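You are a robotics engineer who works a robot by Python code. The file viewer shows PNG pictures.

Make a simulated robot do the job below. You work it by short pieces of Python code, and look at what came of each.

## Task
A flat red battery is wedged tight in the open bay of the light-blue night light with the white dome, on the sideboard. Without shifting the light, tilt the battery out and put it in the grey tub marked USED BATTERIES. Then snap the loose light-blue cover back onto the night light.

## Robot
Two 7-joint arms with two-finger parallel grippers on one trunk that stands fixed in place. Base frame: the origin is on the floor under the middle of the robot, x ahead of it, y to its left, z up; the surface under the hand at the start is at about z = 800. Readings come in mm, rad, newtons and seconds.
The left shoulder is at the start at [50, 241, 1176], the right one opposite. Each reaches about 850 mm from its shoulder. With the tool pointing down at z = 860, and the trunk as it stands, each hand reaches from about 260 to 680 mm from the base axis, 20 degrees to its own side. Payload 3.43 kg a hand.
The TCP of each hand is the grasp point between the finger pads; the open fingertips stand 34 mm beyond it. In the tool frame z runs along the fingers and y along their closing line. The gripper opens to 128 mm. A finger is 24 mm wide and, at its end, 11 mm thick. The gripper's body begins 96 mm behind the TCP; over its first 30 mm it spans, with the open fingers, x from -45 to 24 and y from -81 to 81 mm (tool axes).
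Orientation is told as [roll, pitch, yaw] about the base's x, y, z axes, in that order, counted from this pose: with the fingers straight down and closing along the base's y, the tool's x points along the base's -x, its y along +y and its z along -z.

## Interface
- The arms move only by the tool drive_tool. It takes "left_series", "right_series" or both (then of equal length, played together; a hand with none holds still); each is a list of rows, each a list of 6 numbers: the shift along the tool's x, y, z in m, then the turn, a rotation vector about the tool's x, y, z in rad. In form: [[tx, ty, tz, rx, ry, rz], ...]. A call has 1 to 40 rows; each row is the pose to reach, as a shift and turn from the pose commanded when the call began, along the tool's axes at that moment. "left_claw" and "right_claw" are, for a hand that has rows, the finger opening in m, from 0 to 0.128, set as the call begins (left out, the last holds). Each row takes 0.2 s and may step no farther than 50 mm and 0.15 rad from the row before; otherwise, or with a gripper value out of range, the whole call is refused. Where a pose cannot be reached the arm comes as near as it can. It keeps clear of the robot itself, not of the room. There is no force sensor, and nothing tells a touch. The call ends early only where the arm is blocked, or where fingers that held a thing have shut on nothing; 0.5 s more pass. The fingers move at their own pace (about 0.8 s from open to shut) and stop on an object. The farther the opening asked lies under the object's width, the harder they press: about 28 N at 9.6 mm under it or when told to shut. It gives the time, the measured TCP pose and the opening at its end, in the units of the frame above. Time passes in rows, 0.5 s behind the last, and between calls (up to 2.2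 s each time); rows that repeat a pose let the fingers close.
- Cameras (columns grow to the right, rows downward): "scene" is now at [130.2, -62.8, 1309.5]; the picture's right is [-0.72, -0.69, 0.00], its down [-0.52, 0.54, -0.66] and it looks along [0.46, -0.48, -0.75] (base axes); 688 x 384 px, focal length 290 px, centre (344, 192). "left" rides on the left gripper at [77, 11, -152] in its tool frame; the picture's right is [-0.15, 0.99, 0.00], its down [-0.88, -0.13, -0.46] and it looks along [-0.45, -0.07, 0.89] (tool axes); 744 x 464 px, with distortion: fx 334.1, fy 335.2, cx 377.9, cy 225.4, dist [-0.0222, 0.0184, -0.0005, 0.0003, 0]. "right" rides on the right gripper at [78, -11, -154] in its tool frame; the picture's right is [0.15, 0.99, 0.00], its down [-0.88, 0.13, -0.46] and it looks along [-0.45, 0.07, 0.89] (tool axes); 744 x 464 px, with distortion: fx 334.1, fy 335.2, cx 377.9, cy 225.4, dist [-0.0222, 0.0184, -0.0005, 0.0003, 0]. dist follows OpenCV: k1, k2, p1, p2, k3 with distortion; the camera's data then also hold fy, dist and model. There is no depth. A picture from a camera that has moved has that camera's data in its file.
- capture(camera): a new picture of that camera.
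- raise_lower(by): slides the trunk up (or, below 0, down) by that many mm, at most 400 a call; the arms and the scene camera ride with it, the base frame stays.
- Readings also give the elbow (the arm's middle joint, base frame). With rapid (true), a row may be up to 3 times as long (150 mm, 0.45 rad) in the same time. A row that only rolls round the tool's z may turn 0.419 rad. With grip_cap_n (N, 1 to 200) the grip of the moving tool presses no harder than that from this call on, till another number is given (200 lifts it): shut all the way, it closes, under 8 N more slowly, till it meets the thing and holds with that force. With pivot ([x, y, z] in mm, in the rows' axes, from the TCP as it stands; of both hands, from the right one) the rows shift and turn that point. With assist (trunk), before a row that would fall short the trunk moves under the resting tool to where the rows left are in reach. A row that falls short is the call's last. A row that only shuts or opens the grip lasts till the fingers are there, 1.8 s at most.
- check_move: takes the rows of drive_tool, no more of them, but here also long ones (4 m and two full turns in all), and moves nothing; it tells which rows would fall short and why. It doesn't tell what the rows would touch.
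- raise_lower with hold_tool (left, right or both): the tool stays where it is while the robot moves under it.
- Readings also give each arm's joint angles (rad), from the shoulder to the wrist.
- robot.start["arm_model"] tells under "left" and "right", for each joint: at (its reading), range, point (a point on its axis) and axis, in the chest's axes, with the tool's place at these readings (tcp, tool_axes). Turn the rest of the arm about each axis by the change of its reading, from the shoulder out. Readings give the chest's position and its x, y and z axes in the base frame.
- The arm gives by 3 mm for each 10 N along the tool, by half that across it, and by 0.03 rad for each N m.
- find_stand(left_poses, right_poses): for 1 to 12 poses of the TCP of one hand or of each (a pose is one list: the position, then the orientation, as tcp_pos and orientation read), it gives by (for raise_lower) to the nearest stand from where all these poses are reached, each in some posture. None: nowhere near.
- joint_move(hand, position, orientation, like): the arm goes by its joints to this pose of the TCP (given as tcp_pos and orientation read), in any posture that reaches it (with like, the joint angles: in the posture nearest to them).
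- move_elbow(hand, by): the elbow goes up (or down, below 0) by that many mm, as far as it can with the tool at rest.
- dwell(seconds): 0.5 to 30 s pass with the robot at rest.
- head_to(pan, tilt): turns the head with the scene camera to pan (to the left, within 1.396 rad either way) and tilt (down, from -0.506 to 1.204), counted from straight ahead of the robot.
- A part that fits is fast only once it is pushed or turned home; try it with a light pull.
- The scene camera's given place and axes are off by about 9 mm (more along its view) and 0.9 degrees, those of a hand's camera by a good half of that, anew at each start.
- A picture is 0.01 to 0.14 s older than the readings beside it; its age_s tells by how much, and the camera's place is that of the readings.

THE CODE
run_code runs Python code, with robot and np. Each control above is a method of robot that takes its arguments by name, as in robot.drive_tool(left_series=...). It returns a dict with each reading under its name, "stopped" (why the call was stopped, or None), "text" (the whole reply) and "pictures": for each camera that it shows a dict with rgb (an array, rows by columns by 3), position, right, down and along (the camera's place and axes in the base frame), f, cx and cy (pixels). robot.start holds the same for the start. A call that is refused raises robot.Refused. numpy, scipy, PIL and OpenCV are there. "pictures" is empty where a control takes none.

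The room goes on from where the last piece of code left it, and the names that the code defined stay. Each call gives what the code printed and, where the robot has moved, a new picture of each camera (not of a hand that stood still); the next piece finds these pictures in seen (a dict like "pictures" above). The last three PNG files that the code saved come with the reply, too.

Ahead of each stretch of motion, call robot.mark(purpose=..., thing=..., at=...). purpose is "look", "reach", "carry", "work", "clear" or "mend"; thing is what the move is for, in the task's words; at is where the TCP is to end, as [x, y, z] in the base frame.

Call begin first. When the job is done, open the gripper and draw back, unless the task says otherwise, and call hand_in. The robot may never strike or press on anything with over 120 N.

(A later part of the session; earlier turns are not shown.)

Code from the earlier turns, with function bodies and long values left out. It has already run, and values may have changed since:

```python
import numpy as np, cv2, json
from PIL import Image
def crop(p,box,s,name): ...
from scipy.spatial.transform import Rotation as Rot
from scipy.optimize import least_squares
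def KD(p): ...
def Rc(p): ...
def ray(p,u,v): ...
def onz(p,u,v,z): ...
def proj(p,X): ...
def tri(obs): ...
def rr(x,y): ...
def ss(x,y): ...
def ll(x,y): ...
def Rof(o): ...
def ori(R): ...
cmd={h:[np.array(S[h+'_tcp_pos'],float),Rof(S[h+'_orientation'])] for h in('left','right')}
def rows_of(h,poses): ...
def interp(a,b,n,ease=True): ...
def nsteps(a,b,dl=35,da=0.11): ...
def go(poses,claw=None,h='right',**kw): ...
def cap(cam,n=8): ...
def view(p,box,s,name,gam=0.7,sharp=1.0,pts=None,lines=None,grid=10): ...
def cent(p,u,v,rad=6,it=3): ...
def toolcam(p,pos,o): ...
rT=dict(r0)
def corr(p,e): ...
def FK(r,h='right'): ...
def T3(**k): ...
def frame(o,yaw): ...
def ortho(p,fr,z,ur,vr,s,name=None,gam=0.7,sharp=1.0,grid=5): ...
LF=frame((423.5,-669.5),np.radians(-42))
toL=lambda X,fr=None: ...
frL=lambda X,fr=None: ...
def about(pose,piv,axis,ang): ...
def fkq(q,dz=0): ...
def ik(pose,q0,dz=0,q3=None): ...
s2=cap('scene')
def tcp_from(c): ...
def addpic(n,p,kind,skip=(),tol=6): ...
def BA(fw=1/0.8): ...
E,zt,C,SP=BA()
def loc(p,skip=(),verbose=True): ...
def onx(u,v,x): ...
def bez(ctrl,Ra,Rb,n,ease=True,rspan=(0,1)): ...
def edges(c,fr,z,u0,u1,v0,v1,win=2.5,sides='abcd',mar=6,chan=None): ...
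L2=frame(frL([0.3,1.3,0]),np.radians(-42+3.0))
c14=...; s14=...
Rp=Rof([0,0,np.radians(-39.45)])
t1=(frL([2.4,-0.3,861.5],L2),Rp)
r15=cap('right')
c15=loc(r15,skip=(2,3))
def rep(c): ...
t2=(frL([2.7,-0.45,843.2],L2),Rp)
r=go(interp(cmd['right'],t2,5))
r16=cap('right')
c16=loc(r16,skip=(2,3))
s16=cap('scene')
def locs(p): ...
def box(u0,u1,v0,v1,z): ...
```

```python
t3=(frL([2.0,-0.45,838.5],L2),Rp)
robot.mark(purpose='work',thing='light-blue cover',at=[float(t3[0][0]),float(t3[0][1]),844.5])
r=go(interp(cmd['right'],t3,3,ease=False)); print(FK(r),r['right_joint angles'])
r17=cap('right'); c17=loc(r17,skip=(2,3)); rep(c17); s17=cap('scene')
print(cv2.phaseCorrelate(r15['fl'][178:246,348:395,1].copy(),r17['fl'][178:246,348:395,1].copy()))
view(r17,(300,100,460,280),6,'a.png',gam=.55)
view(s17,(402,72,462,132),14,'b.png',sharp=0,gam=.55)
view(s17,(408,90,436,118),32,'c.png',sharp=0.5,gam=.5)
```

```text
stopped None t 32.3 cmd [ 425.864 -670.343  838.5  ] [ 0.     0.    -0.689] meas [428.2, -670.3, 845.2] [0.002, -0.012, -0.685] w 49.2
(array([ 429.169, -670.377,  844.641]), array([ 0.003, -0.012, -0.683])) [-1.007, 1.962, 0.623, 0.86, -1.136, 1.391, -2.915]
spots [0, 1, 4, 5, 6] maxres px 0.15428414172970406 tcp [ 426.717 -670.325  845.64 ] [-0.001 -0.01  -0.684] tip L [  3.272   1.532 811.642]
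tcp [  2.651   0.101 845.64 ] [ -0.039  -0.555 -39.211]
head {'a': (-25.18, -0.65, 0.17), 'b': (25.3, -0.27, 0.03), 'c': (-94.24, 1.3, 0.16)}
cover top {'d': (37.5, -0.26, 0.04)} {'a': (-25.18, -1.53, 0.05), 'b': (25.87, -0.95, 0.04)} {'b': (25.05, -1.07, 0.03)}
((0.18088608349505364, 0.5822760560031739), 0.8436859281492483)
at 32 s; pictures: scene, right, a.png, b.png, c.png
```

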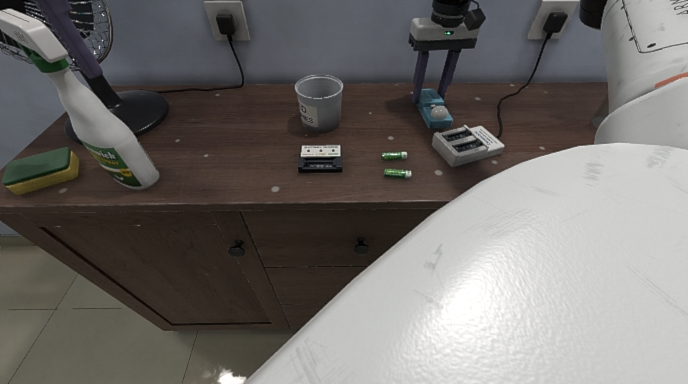

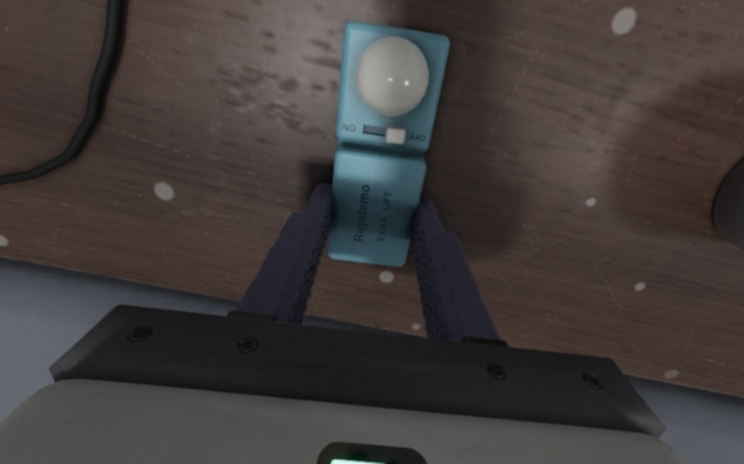

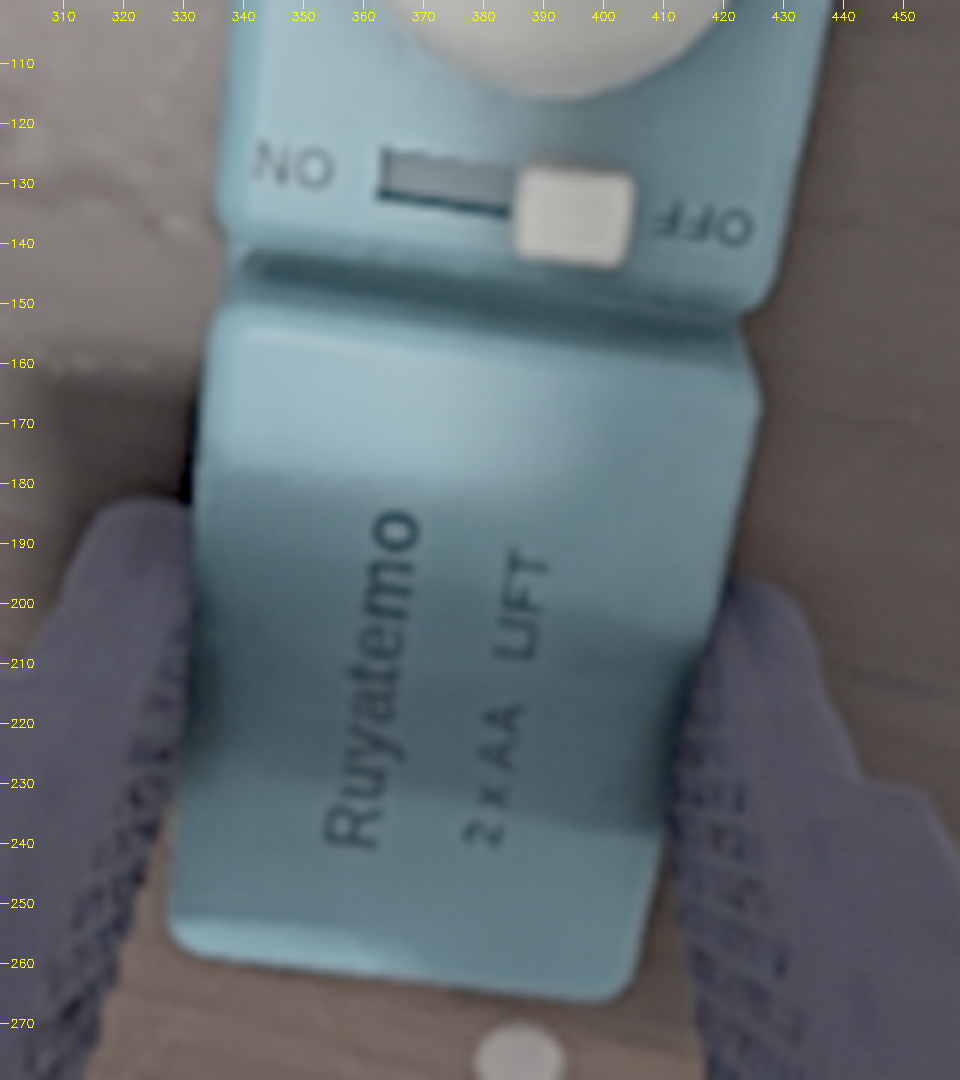

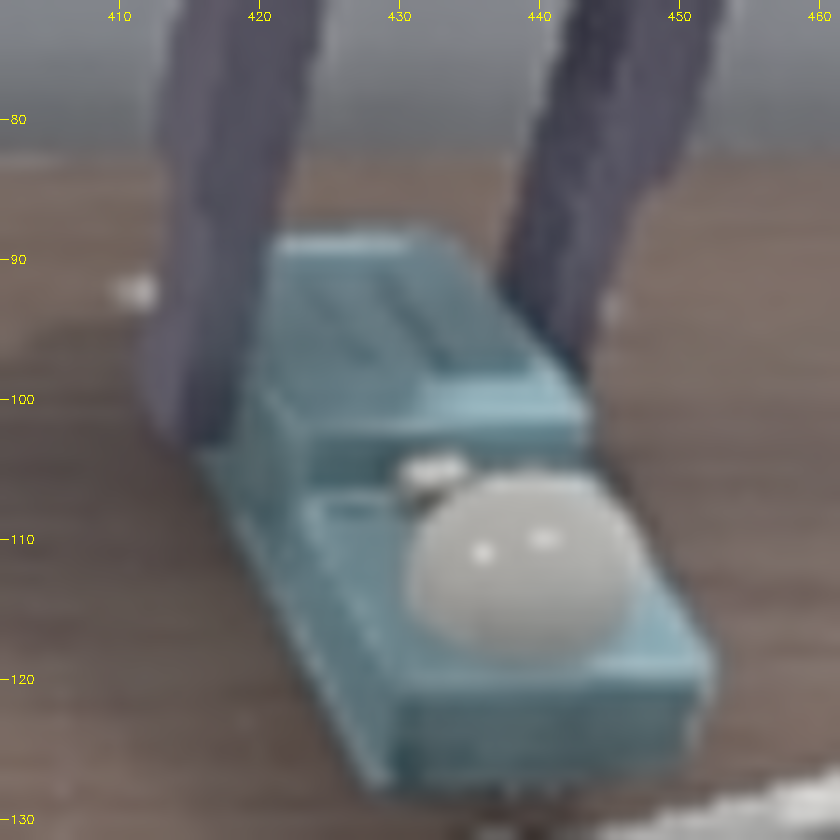

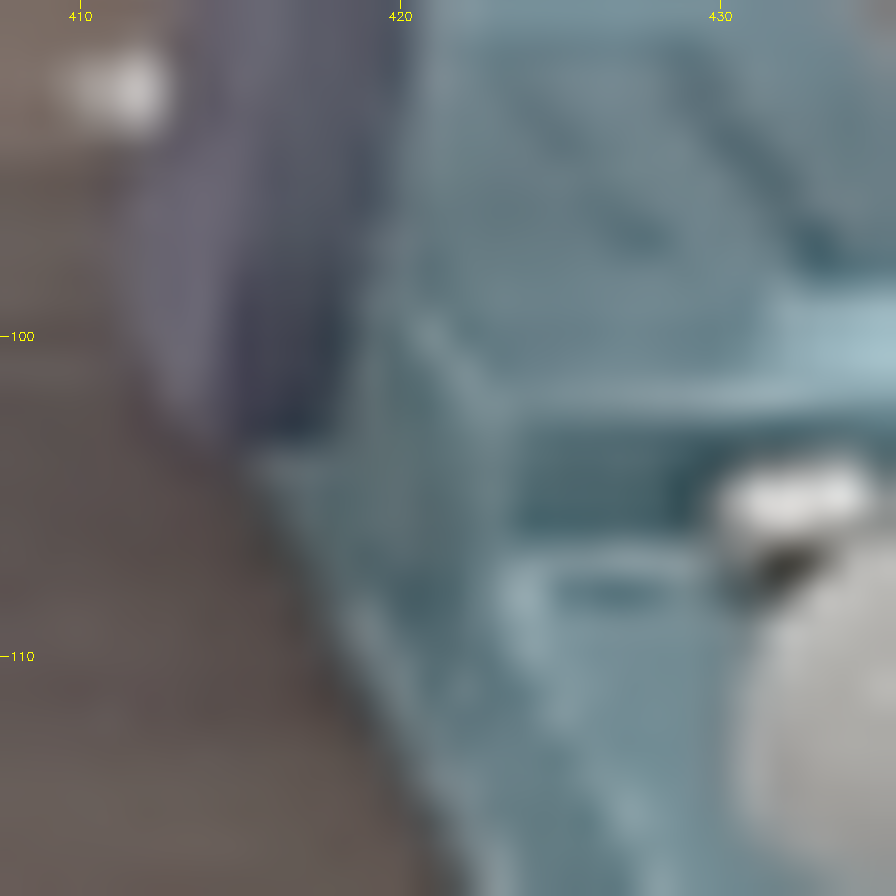

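```python
def hp(p):
    g=np.log(p['fl'][...,1]+8).astype(np.float32); return g-cv2.GaussianBlur(g,(0,0),2.5)
def track(pa,pb,u,v,ru=6,rv=6,R=6):
    A,Bm=hp(pa),hp(pb); T=A[v-rv:v+rv+1,u-ru:u+ru+1]; best=(-2,)
    for dv in np.arange(-R,R,.1):
        for du in np.arange(-1.5,1.5,.1):
            W=cv2.getRectSubPix(Bm,(2*ru+1,2*rv+1),(u+du,v+dv)); s=np.corrcoef(T.ravel(),W.ravel())[0,1]
            if s>best[0]: best=(s,du,dv)
    return np.round(best,2)
def xedge(p,v,u0,sg,w=4):
    g=p['fl'][v-2:v+3,:,2].mean(0); D=np.arange(u0-w,u0+w,.05); gr=np.gradient(np.interp(D,np.arange(len(g)),g))*sg; m=np.clip(gr-.3*gr.max(),0,None); return (m*D).sum()/m.sum()
def yedge(p,u,v0,sg,w=4):
    g=p['fl'][:,u-3:u+4,2].mean(1); D=np.arange(v0-w,v0+w,.05); gr=np.gradient(np.interp(D,np.arange(len(g)),g))*sg; m=np.clip(gr-.3*gr.max(),0,None); return (m*D).sum()/m.sum()
tcam=corr(rT,E['r'])
def coverfit(pb,pa=r15,ztop=21.5):
    F=[(365,187),(358,237),(387,193),(380,237),(361,219)]; d=[track(pa,pb,*f) for f in F]; X=np.array([onz(tcam,*f,ztop) for f in F]); Q=np.array(F)+np.array(d)[:,1:]
    ed=[((xedge(pa,170,333,1),170),xedge(pb,170,333,1)),((xedge(pa,176,423.5,-1),176),xedge(pb,176,423.5,-1)),((xedge(pa,250,328,1),250),xedge(pb,250,328,1)),((xedge(pa,256,406.5,-1),256),xedge(pb,256,406.5,-1))]
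    fe=((350,yedge(pa,350,262,-1)),yedge(pb,350,262,-1)); print([x.tolist() for x in d],[round(b-a[0],2) for a,b in ed],round(fe[1]-fe[0][1],2))
    c0=np.array([0,0,28.])
    T=lambda x,P:(np.atleast_2d(P)-c0)@Rot.from_rotvec([0,x[0],0]).as_matrix().T+c0+[x[1],x[3],x[2]]
    def f(x):
        r=list(((proj(tcam,T(x,X))-Q)/.25).ravel())
        for a,b in ed:
            P=onz(tcam,*a,ztop+1.5); q=proj(tcam,T(x,[P,P+[3,0,0]])); r.append((q[0,0]+(a[1]-q[0,1])*(q[1,0]-q[0,0])/(q[1,1]-q[0,1])-b)/.08)
        r.append((proj(tcam,T(x,onz(tcam,*fe[0],ztop)))[0,1]-fe[1])/.1); return r
    o=least_squares(f,np.zeros(4),loss='soft_l1'); print('rot deg',np.degrees(o.x[0]),'dx dz dy',o.x[1:],'cost',o.cost); return lambda P:T(o.x,P)
KP=np.array([[38,0,39.8],[38,0,21.5],[-35.5,0,39.8],[-35.5,0,21.5]])
for pb,c in((r16,c16),(r17,c17)):
    T=coverfit(pb); p,R=tcp_from(c); print('near bot, near top, far bot, far top\n',toL(T(KP)@R.T+p,L2))
for s_ in(s16,s17): print([round(yedge(s_,428,102.3,-1,2),2),round(yedge(s_,426,106.3,1,2),2),round(yedge(s_,427,87,1,3),2),round(yedge(s_,438,120.3,-1,2),2)])
```

```text
[[0.98, -0.1, 0.3], [0.99, 0.0, 0.1], [0.99, 0.0, 0.3], [1.0, 0.0, 0.1], [0.99, -0.1, 0.1]] [np.float64(-0.06), np.float64(0.02), np.float64(-0.08), np.float64(-0.11)] -0.04
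rot deg 0.3874275658821515 dx dz dy [-0.065 -0.029 -0.032] cost 0.4704846185396263
near bot, near top, far bot, far top
 [[-34.718  -0.388 810.204]
 [-34.536  -0.414 828.503]
 [ 38.778  -0.611 809.472]
 [ 38.96   -0.637 827.771]]
[[0.93, -0.3, 2.4], [0.97, -0.1, 0.4], [0.96, -0.1, 2.3], [0.97, -0.1, 0.6], [0.95, -0.2, 1.2]] [np.float64(-0.53), np.float64(1.14), np.float64(0.23), np.float64(-0.44)] -1.33
rot deg 5.048729868905323 dx dz dy [ 0.046 -0.896 -0.004] cost 0.7064020241811544
near bot, near top, far bot, far top
 [[-35.94    0.215 809.751]
 [-34.506   0.222 827.995]
 [ 37.334  -0.059 803.992]
 [ 38.768  -0.052 822.236]]
[np.float64(102.23), np.float64(106.5), np.float64(86.17), np.float64(120.77)]
[np.float64(102.51), np.float64(106.5), np.float64(88.24), np.float64(120.88)]
at 32 s; pictures: none, as the robot has not moved
```

```python
Tc=coverfit(r17); K=Tc(KP); fb=K[2]; ang0=np.radians(5.05); yawp=np.radians(-39.45)
def toolfor(u,z,tilt,v=-0.15):
    R=Rof([0,np.radians(tilt)-ang0,yawp]); return (frL([u,v,z],L2)-R@fb,R)
ps=[toolfor(u-0.5,z,t,-0.5) for u,z,t in((37.3,801.5,4.9),(37.1,804.4,4.8),(36.6,804.4,4.6),(36.6,804.1,3.3),(36.7,803.7,1.7),(36.8,803,0))]
print([toL(p,L2) for p,R in ps], toL(cmd['right'][0],L2))
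robot.mark(purpose='mend',thing='light-blue cover',at=list(map(float,ps[-1][0])))
r=go(ps); print(FK(r),r['right_joint angles'])
r18=cap('right'); c18=loc(r18,skip=(2,3)); rep(c18); s18=cap('scene')
T=coverfit(r18); p,R=tcp_from(c18); print(toL(T(KP)@R.T+p,L2))
view(r18,(300,100,460,280),6,'a.png',gam=.55)
view(s18,(402,72,462,132),14,'b.png',sharp=0,gam=.55)
```

```text
[[0.93, -0.3, 2.4], [0.97, -0.1, 0.4], [0.96, -0.1, 2.3], [0.97, -0.1, 0.6], [0.95, -0.2, 1.2]] [np.float64(-0.53), np.float64(1.14), np.float64(0.23), np.float64(-0.44)] -1.33
rot deg 5.048729868905323 dx dz dy [ 0.046 -0.896 -0.004] cost 0.7064020241811544
[array([  2.413,  -0.226, 843.392]), array([  2.14 ,  -0.226, 846.232]), array([  1.494,  -0.224, 846.111]), array([  0.557,  -0.217, 845.015]), array([ -0.472,  -0.208, 843.607]), array([ -1.539,  -0.199, 841.802])] [  2.    -0.45 838.5 ]
stopped None t 34.0 cmd [ 423.271 -667.921  841.802] [ 0.    -0.088 -0.689] meas [424.8, -667.7, 843.3] [0.0, -0.086, -0.684] w 49.2
(array([ 426.029, -667.518,  843.291]), array([-0.   , -0.085, -0.684])) [-0.862, 1.866, 0.581, 1.045, -1.279, 1.332, -2.806]
spots [0, 1, 4, 5, 6] maxres px 0.14388980030730636 tcp [ 422.772 -667.254  843.664] [-0.002 -0.085 -0.685] tip L [  0.831   1.265 809.786]
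tcp [ -2.347   0.005 843.664] [ -0.092  -4.851 -39.249]
head {'a': (-25.02, -0.92, 0.14), 'b': (25.56, -0.26, 0.03), 'c': (-94.55, 0.11, 1.73)}
cover top {'d': (36.25, -0.18, 0.04)} {'a': (-25.31, -1.13, 0.06), 'b': (25.41, -0.45, 0.01)} {'b': (25.18, -1.67, 0.12)}
[[0.95, -0.4, 2.4], [0.82, 0.0, 0.1], [0.92, -0.1, 2.4], [0.91, -0.1, 0.4], [0.93, -0.2, 1.1]] [np.float64(-0.66), np.float64(1.16), np.float64(0.28), np.float64(-0.42)] -1.36
rot deg 5.185960863816534 dx dz dy [ 0.14  -1.029 -0.018] cost 0.7124088914537892
[[-38.273   0.086 805.2  ]
 [-38.166   0.115 823.5  ]
 [ 35.225  -0.244 804.771]
 [ 35.332  -0.215 823.071]]
at 34 s; pictures: scene, right, a.png, b.png
```

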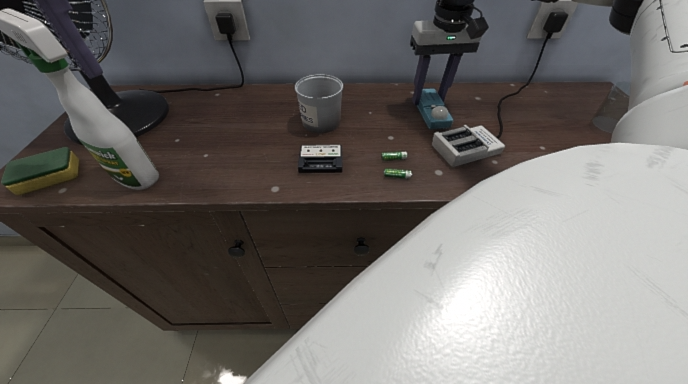

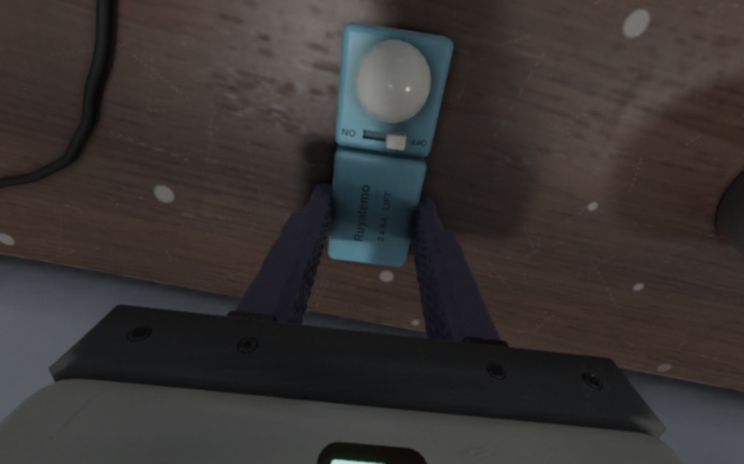

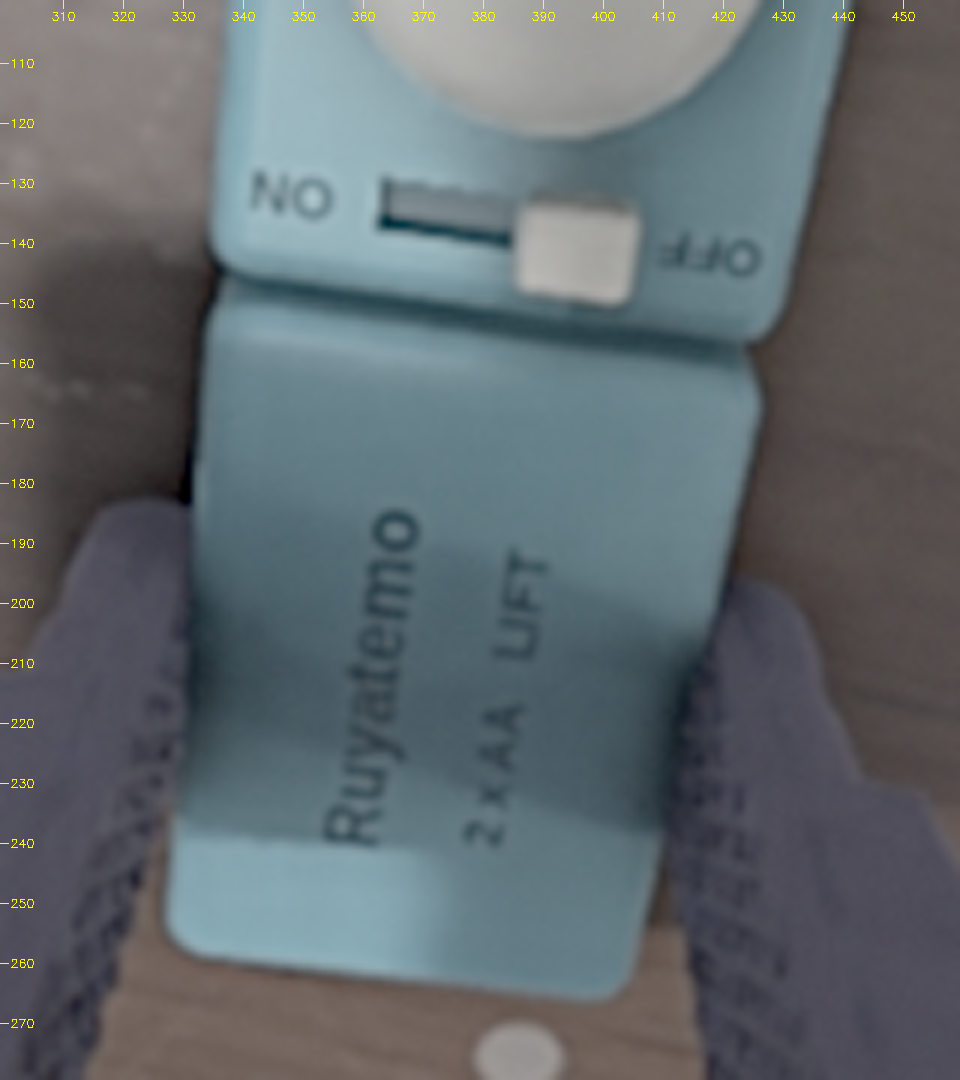

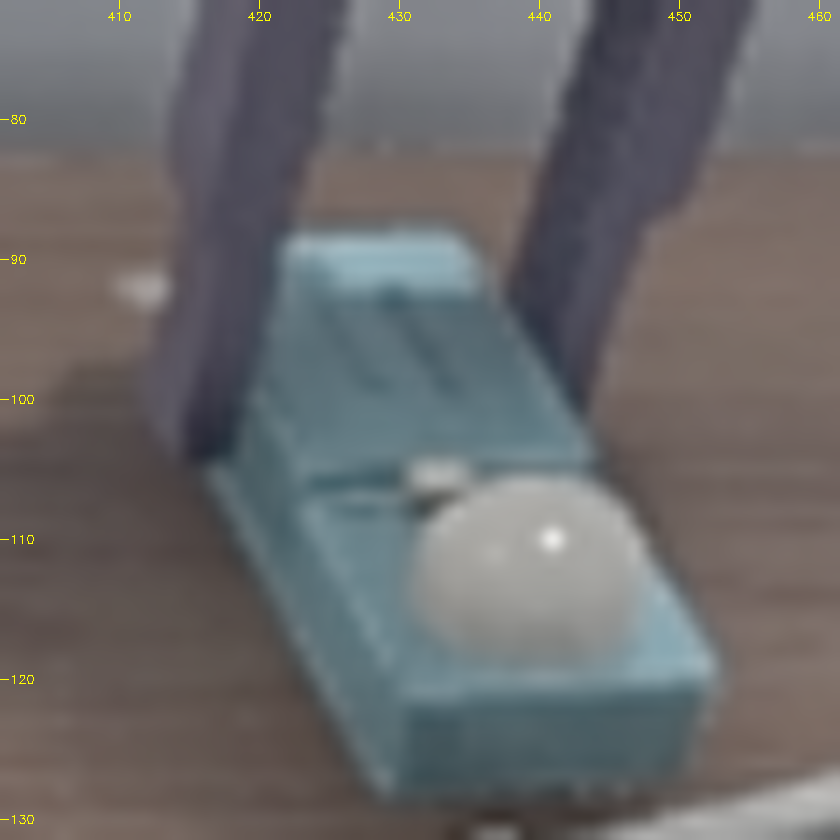

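```python
Rq=cmd['right'][1].copy(); seat=tcp_from(c18)[0]
pr=(frL([-1.7,-0.1,834.0],L2),Rq)
robot.mark(purpose='work',thing='light-blue cover',at=[float(pr[0][0]),float(pr[0][1]),842.5])
r=go(interp(cmd['right'],pr,4,ease=False)); print(FK(r),r['right_joint angles'])
r19=cap('right'); c19=loc(r19,skip=(2,3)); rep(c19); s19=cap('scene')
T=coverfit(r19); p,R=tcp_from(c19); print(toL(T(KP)@R.T+p,L2))
print('switch/ON shift px',track(r18,r19,348,132,8,6),track(r18,r19,418,142,8,6),'cover text',track(r18,r19,365,189),track(r18,r19,361,220))
view(r19,(300,100,460,280),6,'a.png',gam=.55)
view(s19,(402,72,462,132),14,'b.png',sharp=0,gam=.55)
```

```text
stopped None t 35.0 cmd [ 423.209 -667.743  834.   ] [ 0.    -0.088 -0.689] meas [425.0, -667.6, 843.2] [-0.002, -0.088, -0.684] w 49.2
(array([ 424.637, -667.669,  843.047]), array([-0.001, -0.088, -0.684])) [-0.871, 1.871, 0.579, 1.038, -1.271, 1.325, -2.81]
spots [0, 1, 4, 5, 6] maxres px 0.11909873870092724 tcp [ 422.893 -667.082  843.572] [-0.003 -0.088 -0.685] tip L [  0.904   1.446 809.702]
tcp [ -2.361   0.215 843.572] [ -0.149  -5.015 -39.232]
head {'a': (-24.86, -0.96, 0.14), 'b': (25.68, -0.23, 0.03), 'c': (-94.7, -0.24, 1.63)}
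cover top {'d': (36.35, -0.16, 0.04)} {'a': (-25.14, -1.33, 0.06), 'b': (25.56, -0.29, 0.02)} {'b': (25.39, -1.42, 0.11)}
[[0.95, -0.4, 2.4], [0.81, 0.0, -0.0], [0.92, -0.1, 2.4], [0.91, -0.2, 0.4], [0.92, -0.2, 1.1]] [np.float64(-0.67), np.float64(1.06), np.float64(0.23), np.float64(-0.44)] -1.38
rot deg 5.111021662121754 dx dz dy [ 0.103 -0.927 -0.037] cost 0.7495187878048628
[[-38.117   0.23  804.857]
 [-38.087   0.277 823.157]
 [ 35.382  -0.085 804.734]
 [ 35.413  -0.038 823.034]]
switch/ON shift px [ 1.  -0.1  0.1] [0.99 0.   0.1 ] cover text [ 1.  0. -0.] [ 0.99  0.   -0.  ]
at 35 s; pictures: scene, a.png, b.png
```

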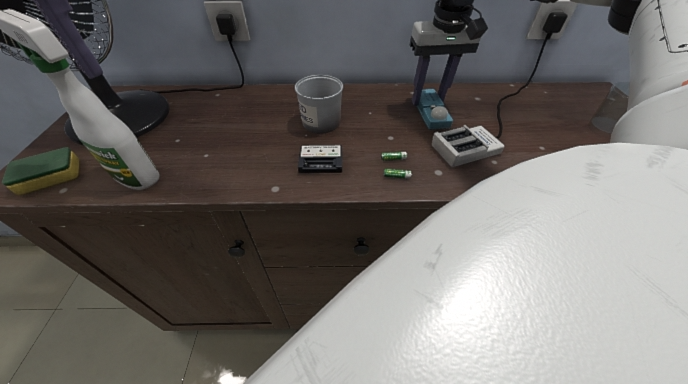

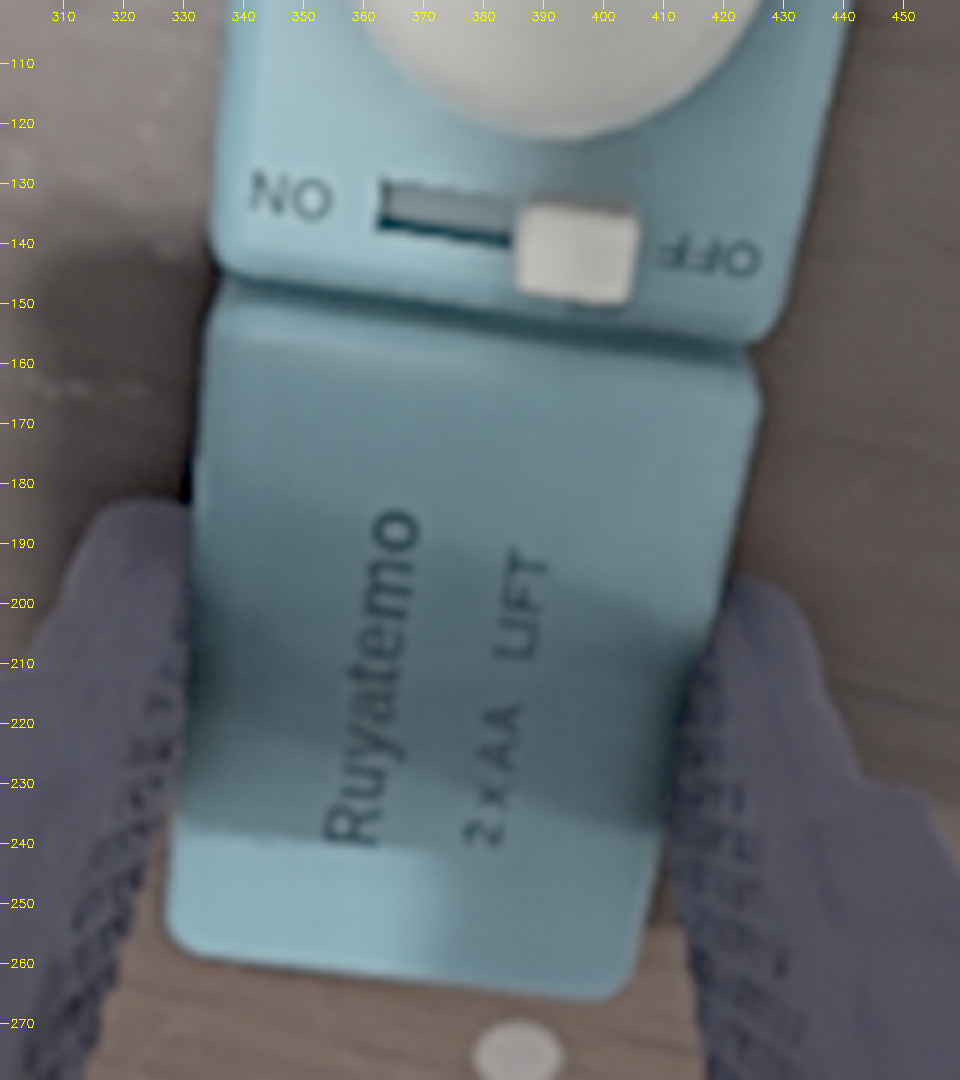

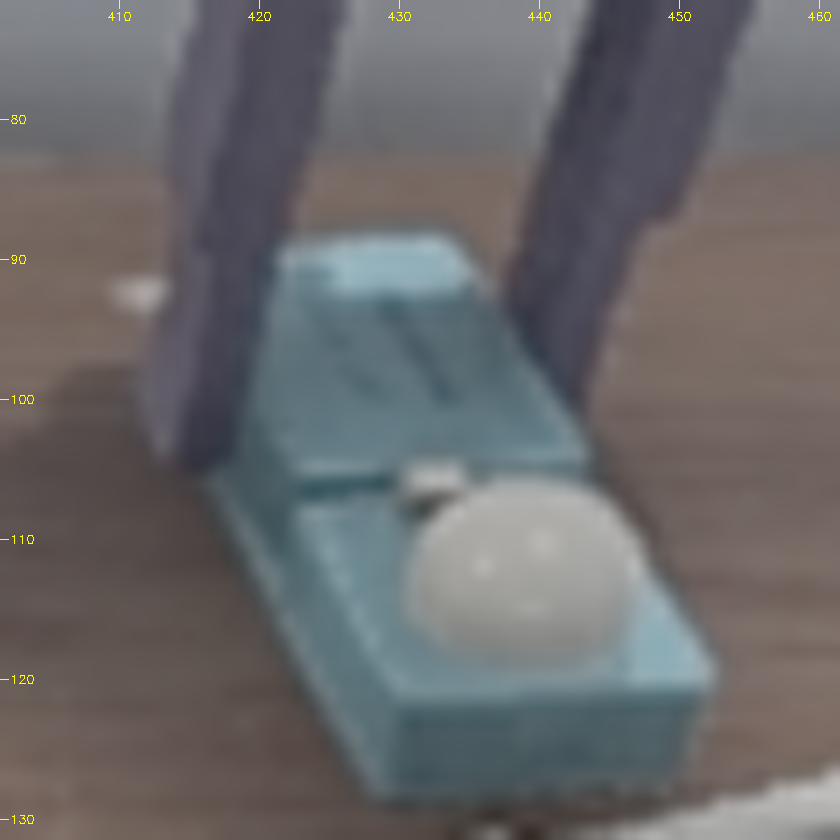

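```python
ps=[(frL([-1.7,-0.1,z],L2),Rq) for z in(838.5,842.5,845,846.6)]
robot.mark(purpose='work',thing='light-blue cover',at=list(map(float,ps[-1][0])))
r=go(ps); print(FK(r))
r20=cap('right'); c20=loc(r20,skip=(2,3)); s20=cap('scene')
print('ON/OFF shift px',track(r19,r20,348,132,8,6),track(r19,r20,418,142,8,6),'cover text',track(r19,r20,365,189),track(r19,r20,361,220))
for uv in((348,132),(418,142),(346,27),(450,38)): print('if light stayed on table',proj(c20,onz(c19,*uv,820.4))[0]-uv)
for p_ in(r19,r20): print('head width px',[round(xedge(p_,v,b,-1)-xedge(p_,v,a,1),2) for v,a,b in((55,341,449),(120,336,437))])
view(r20,(300,100,460,280),6,'a.png',gam=.55)
view(s20,(402,72,462,132),14,'b.png',sharp=0,gam=.55)
```

```text
stopped None t 36.2 cmd [ 423.209 -667.743  846.6  ] [ 0.    -0.088 -0.689] meas [424.3, -669.4, 845.5] [0.0, -0.086, -0.684] w 49.2
(array([ 425.528, -668.462,  843.158]), array([ 0.   , -0.085, -0.684]))
spots [0, 1, 4, 5, 6] maxres px 0.15119142673245278 tcp [ 422.632 -668.337  846.219] [-0.001 -0.085 -0.685] tip L [  1.452   0.388 812.341]
ON/OFF shift px [ 1.   0.1 -0.1] [ 1.   0.1 -0.1] cover text [ 1.  0. -0.] [ 0.99  0.   -0.  ]
if light stayed on table [ 2.65  -2.173]
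if light stayed on table [ 1.771 -2.299]
if light stayed on table [ 3.125 -1.044]
if light stayed on table [ 1.544 -1.199]
head width px [np.float64(109.07), np.float64(100.18)]
head width px [np.float64(109.0), np.float64(100.07)]
at 36 s; pictures: scene, a.png, b.png
```

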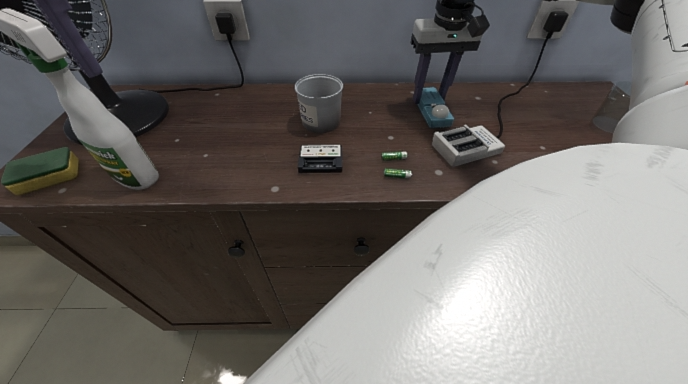

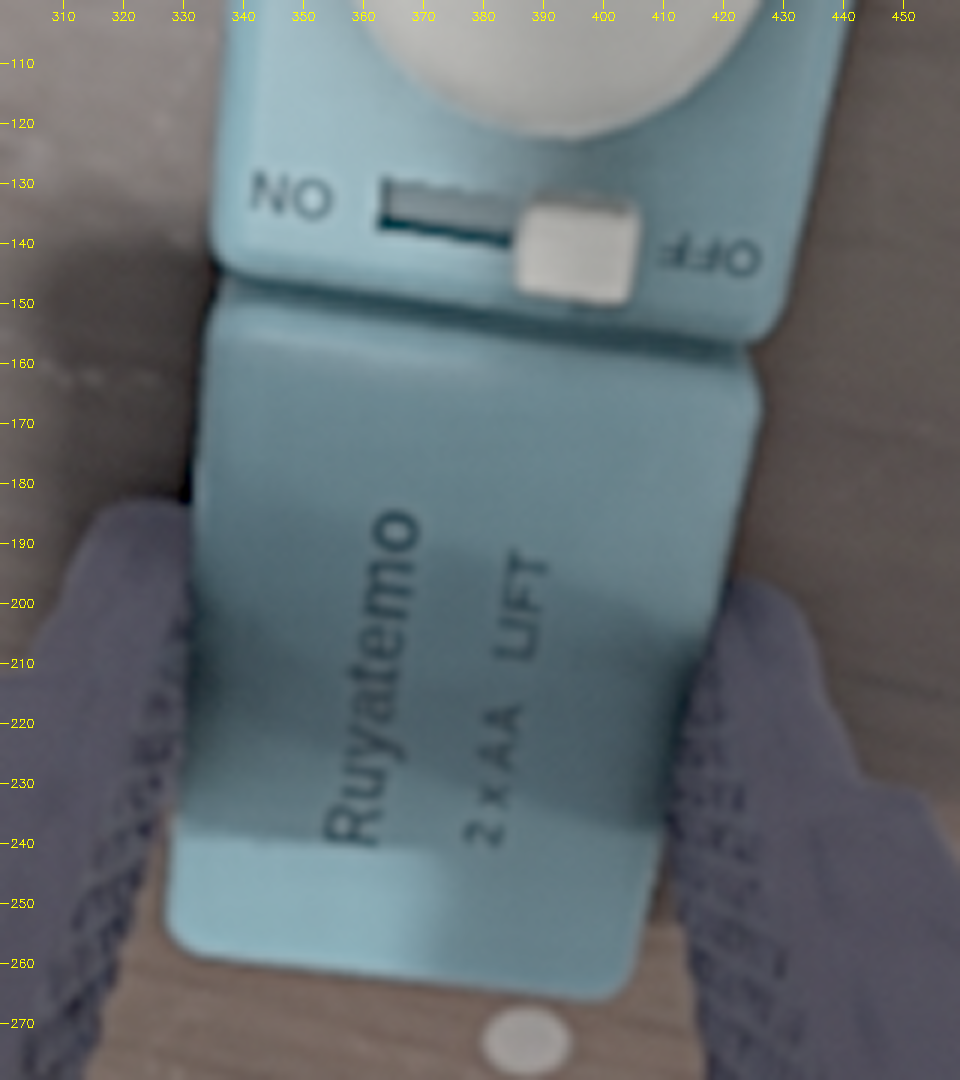

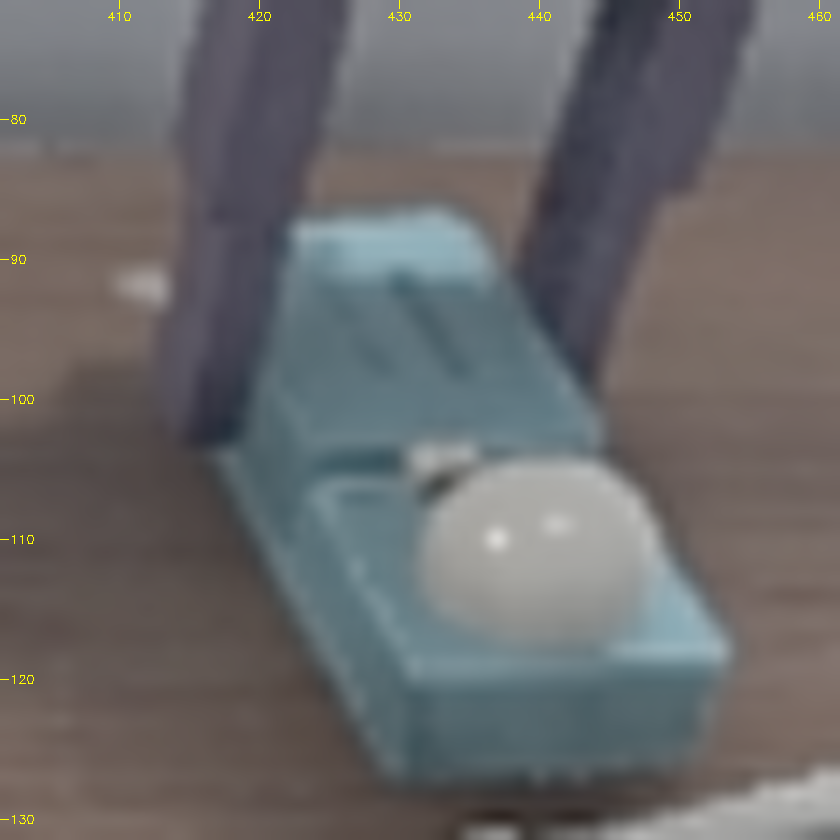

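```python
Rf=Rof([0,-0.088,np.radians(-43.0)]); pf=frL([1.1,1.4,843.2])
mid=interp(cmd['right'],(np.r_[pf[:2],845.2],Rf),2,ease=False)
robot.mark(purpose='work',thing='light-blue cover',at=list(map(float,pf)))
r=go(mid+[(pf,Rf)])
r21=cap('right',4); c21=loc(r21,skip=(2,3))
end=frL([-45,15,990])
robot.mark(purpose='clear',thing='light-blue cover',at=list(map(float,end)))
r=go([(pf,Rf)],claw=80)
if r['right_width']>70:
    ps=bez([pf,pf+[0,0,70],end],Rf,Rof([0,-0.088,np.radians(-43.0)]),7)
    r=go(ps,claw=128)
r22=cap('right'); c22=loc(r22); s22=cap('scene')
print('head now',edges(c22,LF,zt+22,-92.5,-36.5,-23.5,27,sides='abc'),'\nat first',edges(C['r1'],LF,zt+22,-92.5,-36.5,-23.5,27,sides='abc'))
Image.fromarray(np.hstack([ortho(c,LF,zt+22,(-100,48),(-35,35),7) for c in(C['r1'],c22)])).save('a.png')
view(s22,(402,72,462,132),14,'b.png',sharp=0,gam=.55)
Image.fromarray(np.vstack([s2['rgb'][:230],s22['rgb'][:230]])).resize((1376,920),Image.BICUBIC).save('c.png')
```

```text
stopped None t 37.0 cmd [ 425.254 -669.196  843.2  ] [ 0.    -0.088 -0.75 ] meas [426.9, -670.9, 842.0] [0.003, -0.088, -0.748] w 49.2
spots [1, 4, 5, 6, 8] maxres px 0.10249630841281032 tcp [ 425.379 -669.582  843.66 ] [-0.    -0.087 -0.75 ] tip L [  4.394   1.141 809.788]
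stopped None t 38.1 cmd [ 425.254 -669.196  843.2  ] [ 0.    -0.088 -0.75 ] meas [428.0, -669.7, 840.8] [0.001, -0.088, -0.748] w 80.2
stopped None t 40.0 cmd [ 400.095 -628.242  990.   ] [ 0.    -0.088 -0.75 ] meas [400.8, -630.4, 988.2] [0.003, -0.09, -0.748] w 127.9
spots [0, 1, 3, 4, 5, 6, 8] maxres px 0.1610140694834854 tcp [ 399.745 -630.134  988.892] [ 0.001 -0.088 -0.75 ] tip L [-41.003  13.34  955.024]
head now {'a': (-23.42, -1.77, 0.26), 'b': (28.16, -0.91, 0.08), 'c': (-92.64, -0.77, 0.12)} 
at first {'a': (-22.94, -1.43, 0.28), 'b': (27.31, -0.95, 0.02), 'c': (-92.32, 0.14, 0.18)}
at 40 s; pictures: scene, right, a.png, b.png, c.png
```

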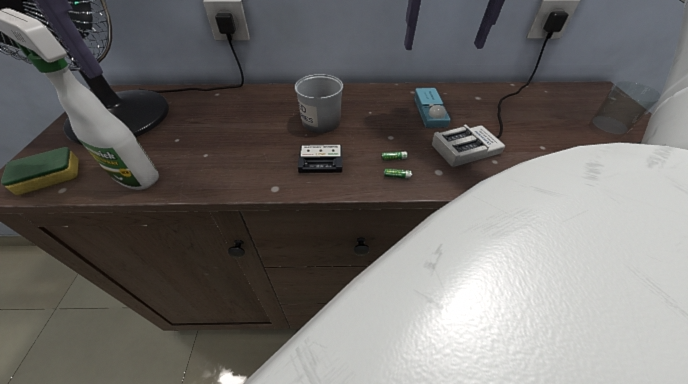

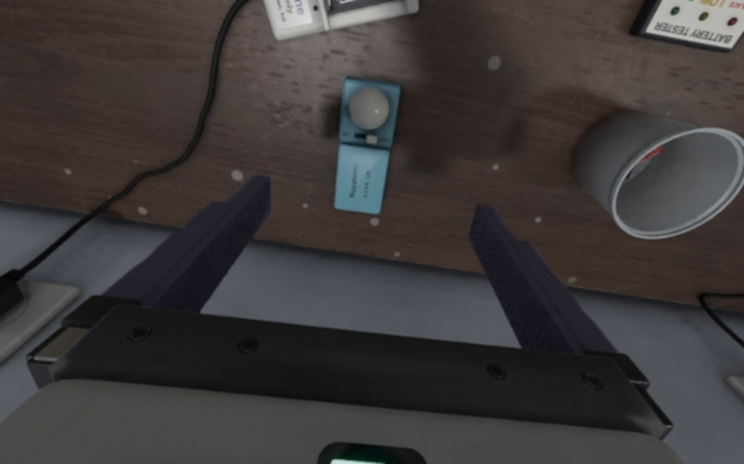

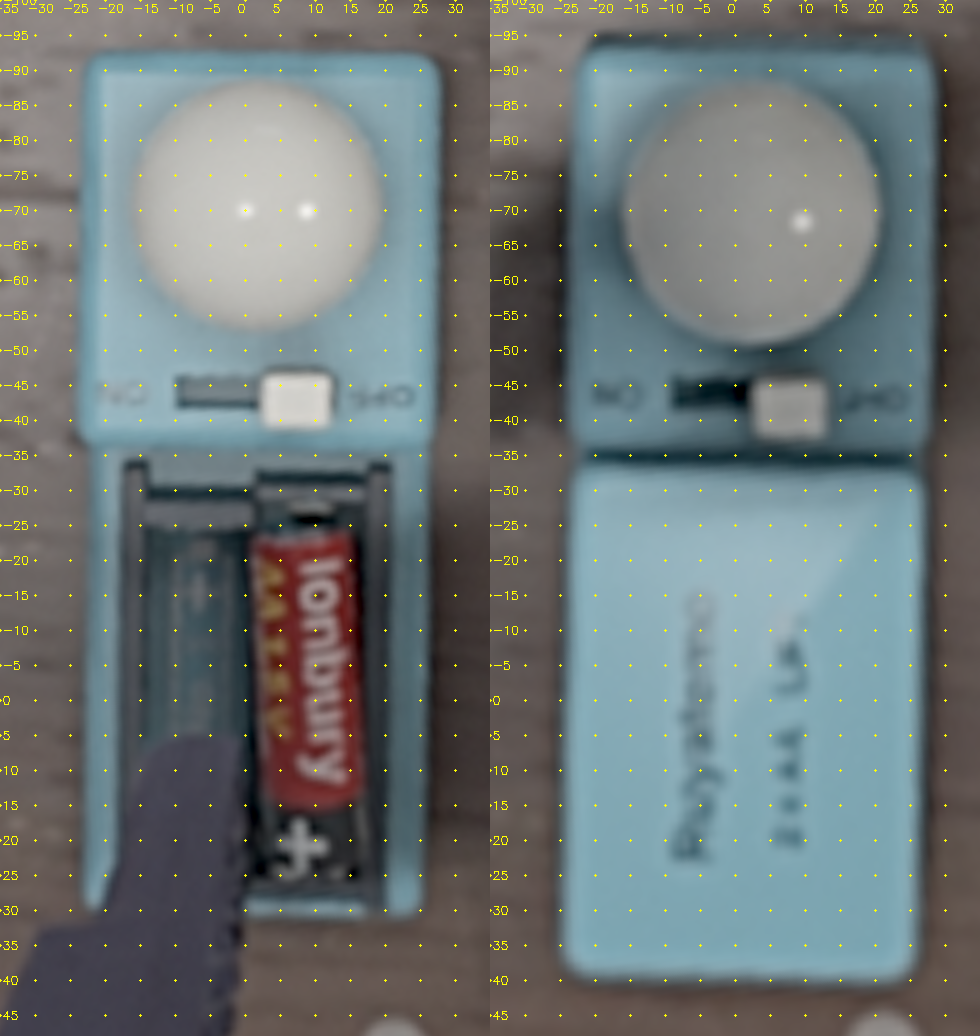

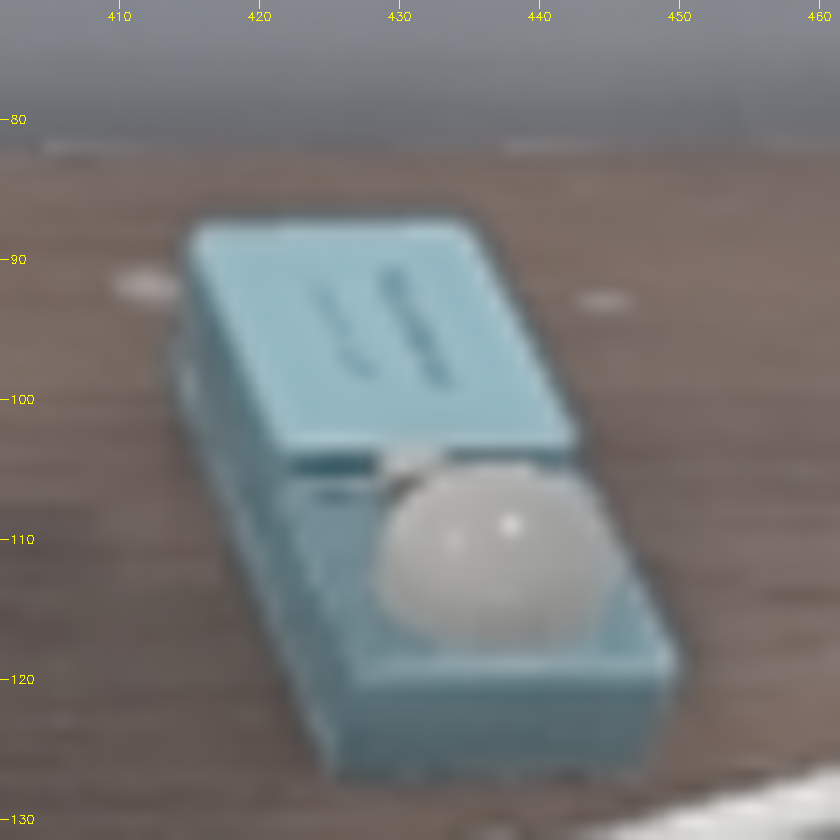

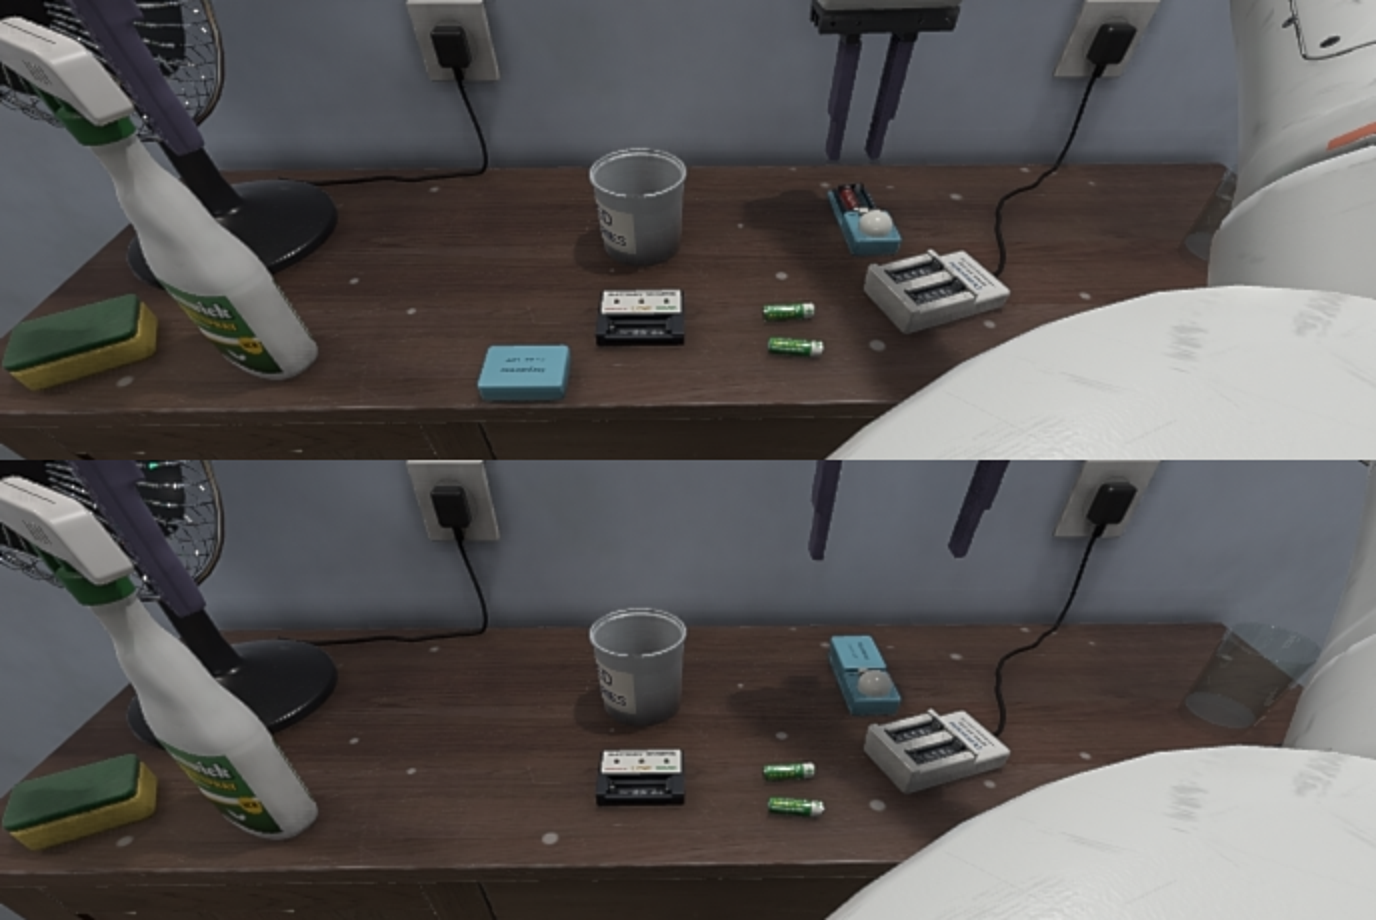

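Request:
hand_in()

```text
Handed in.
```

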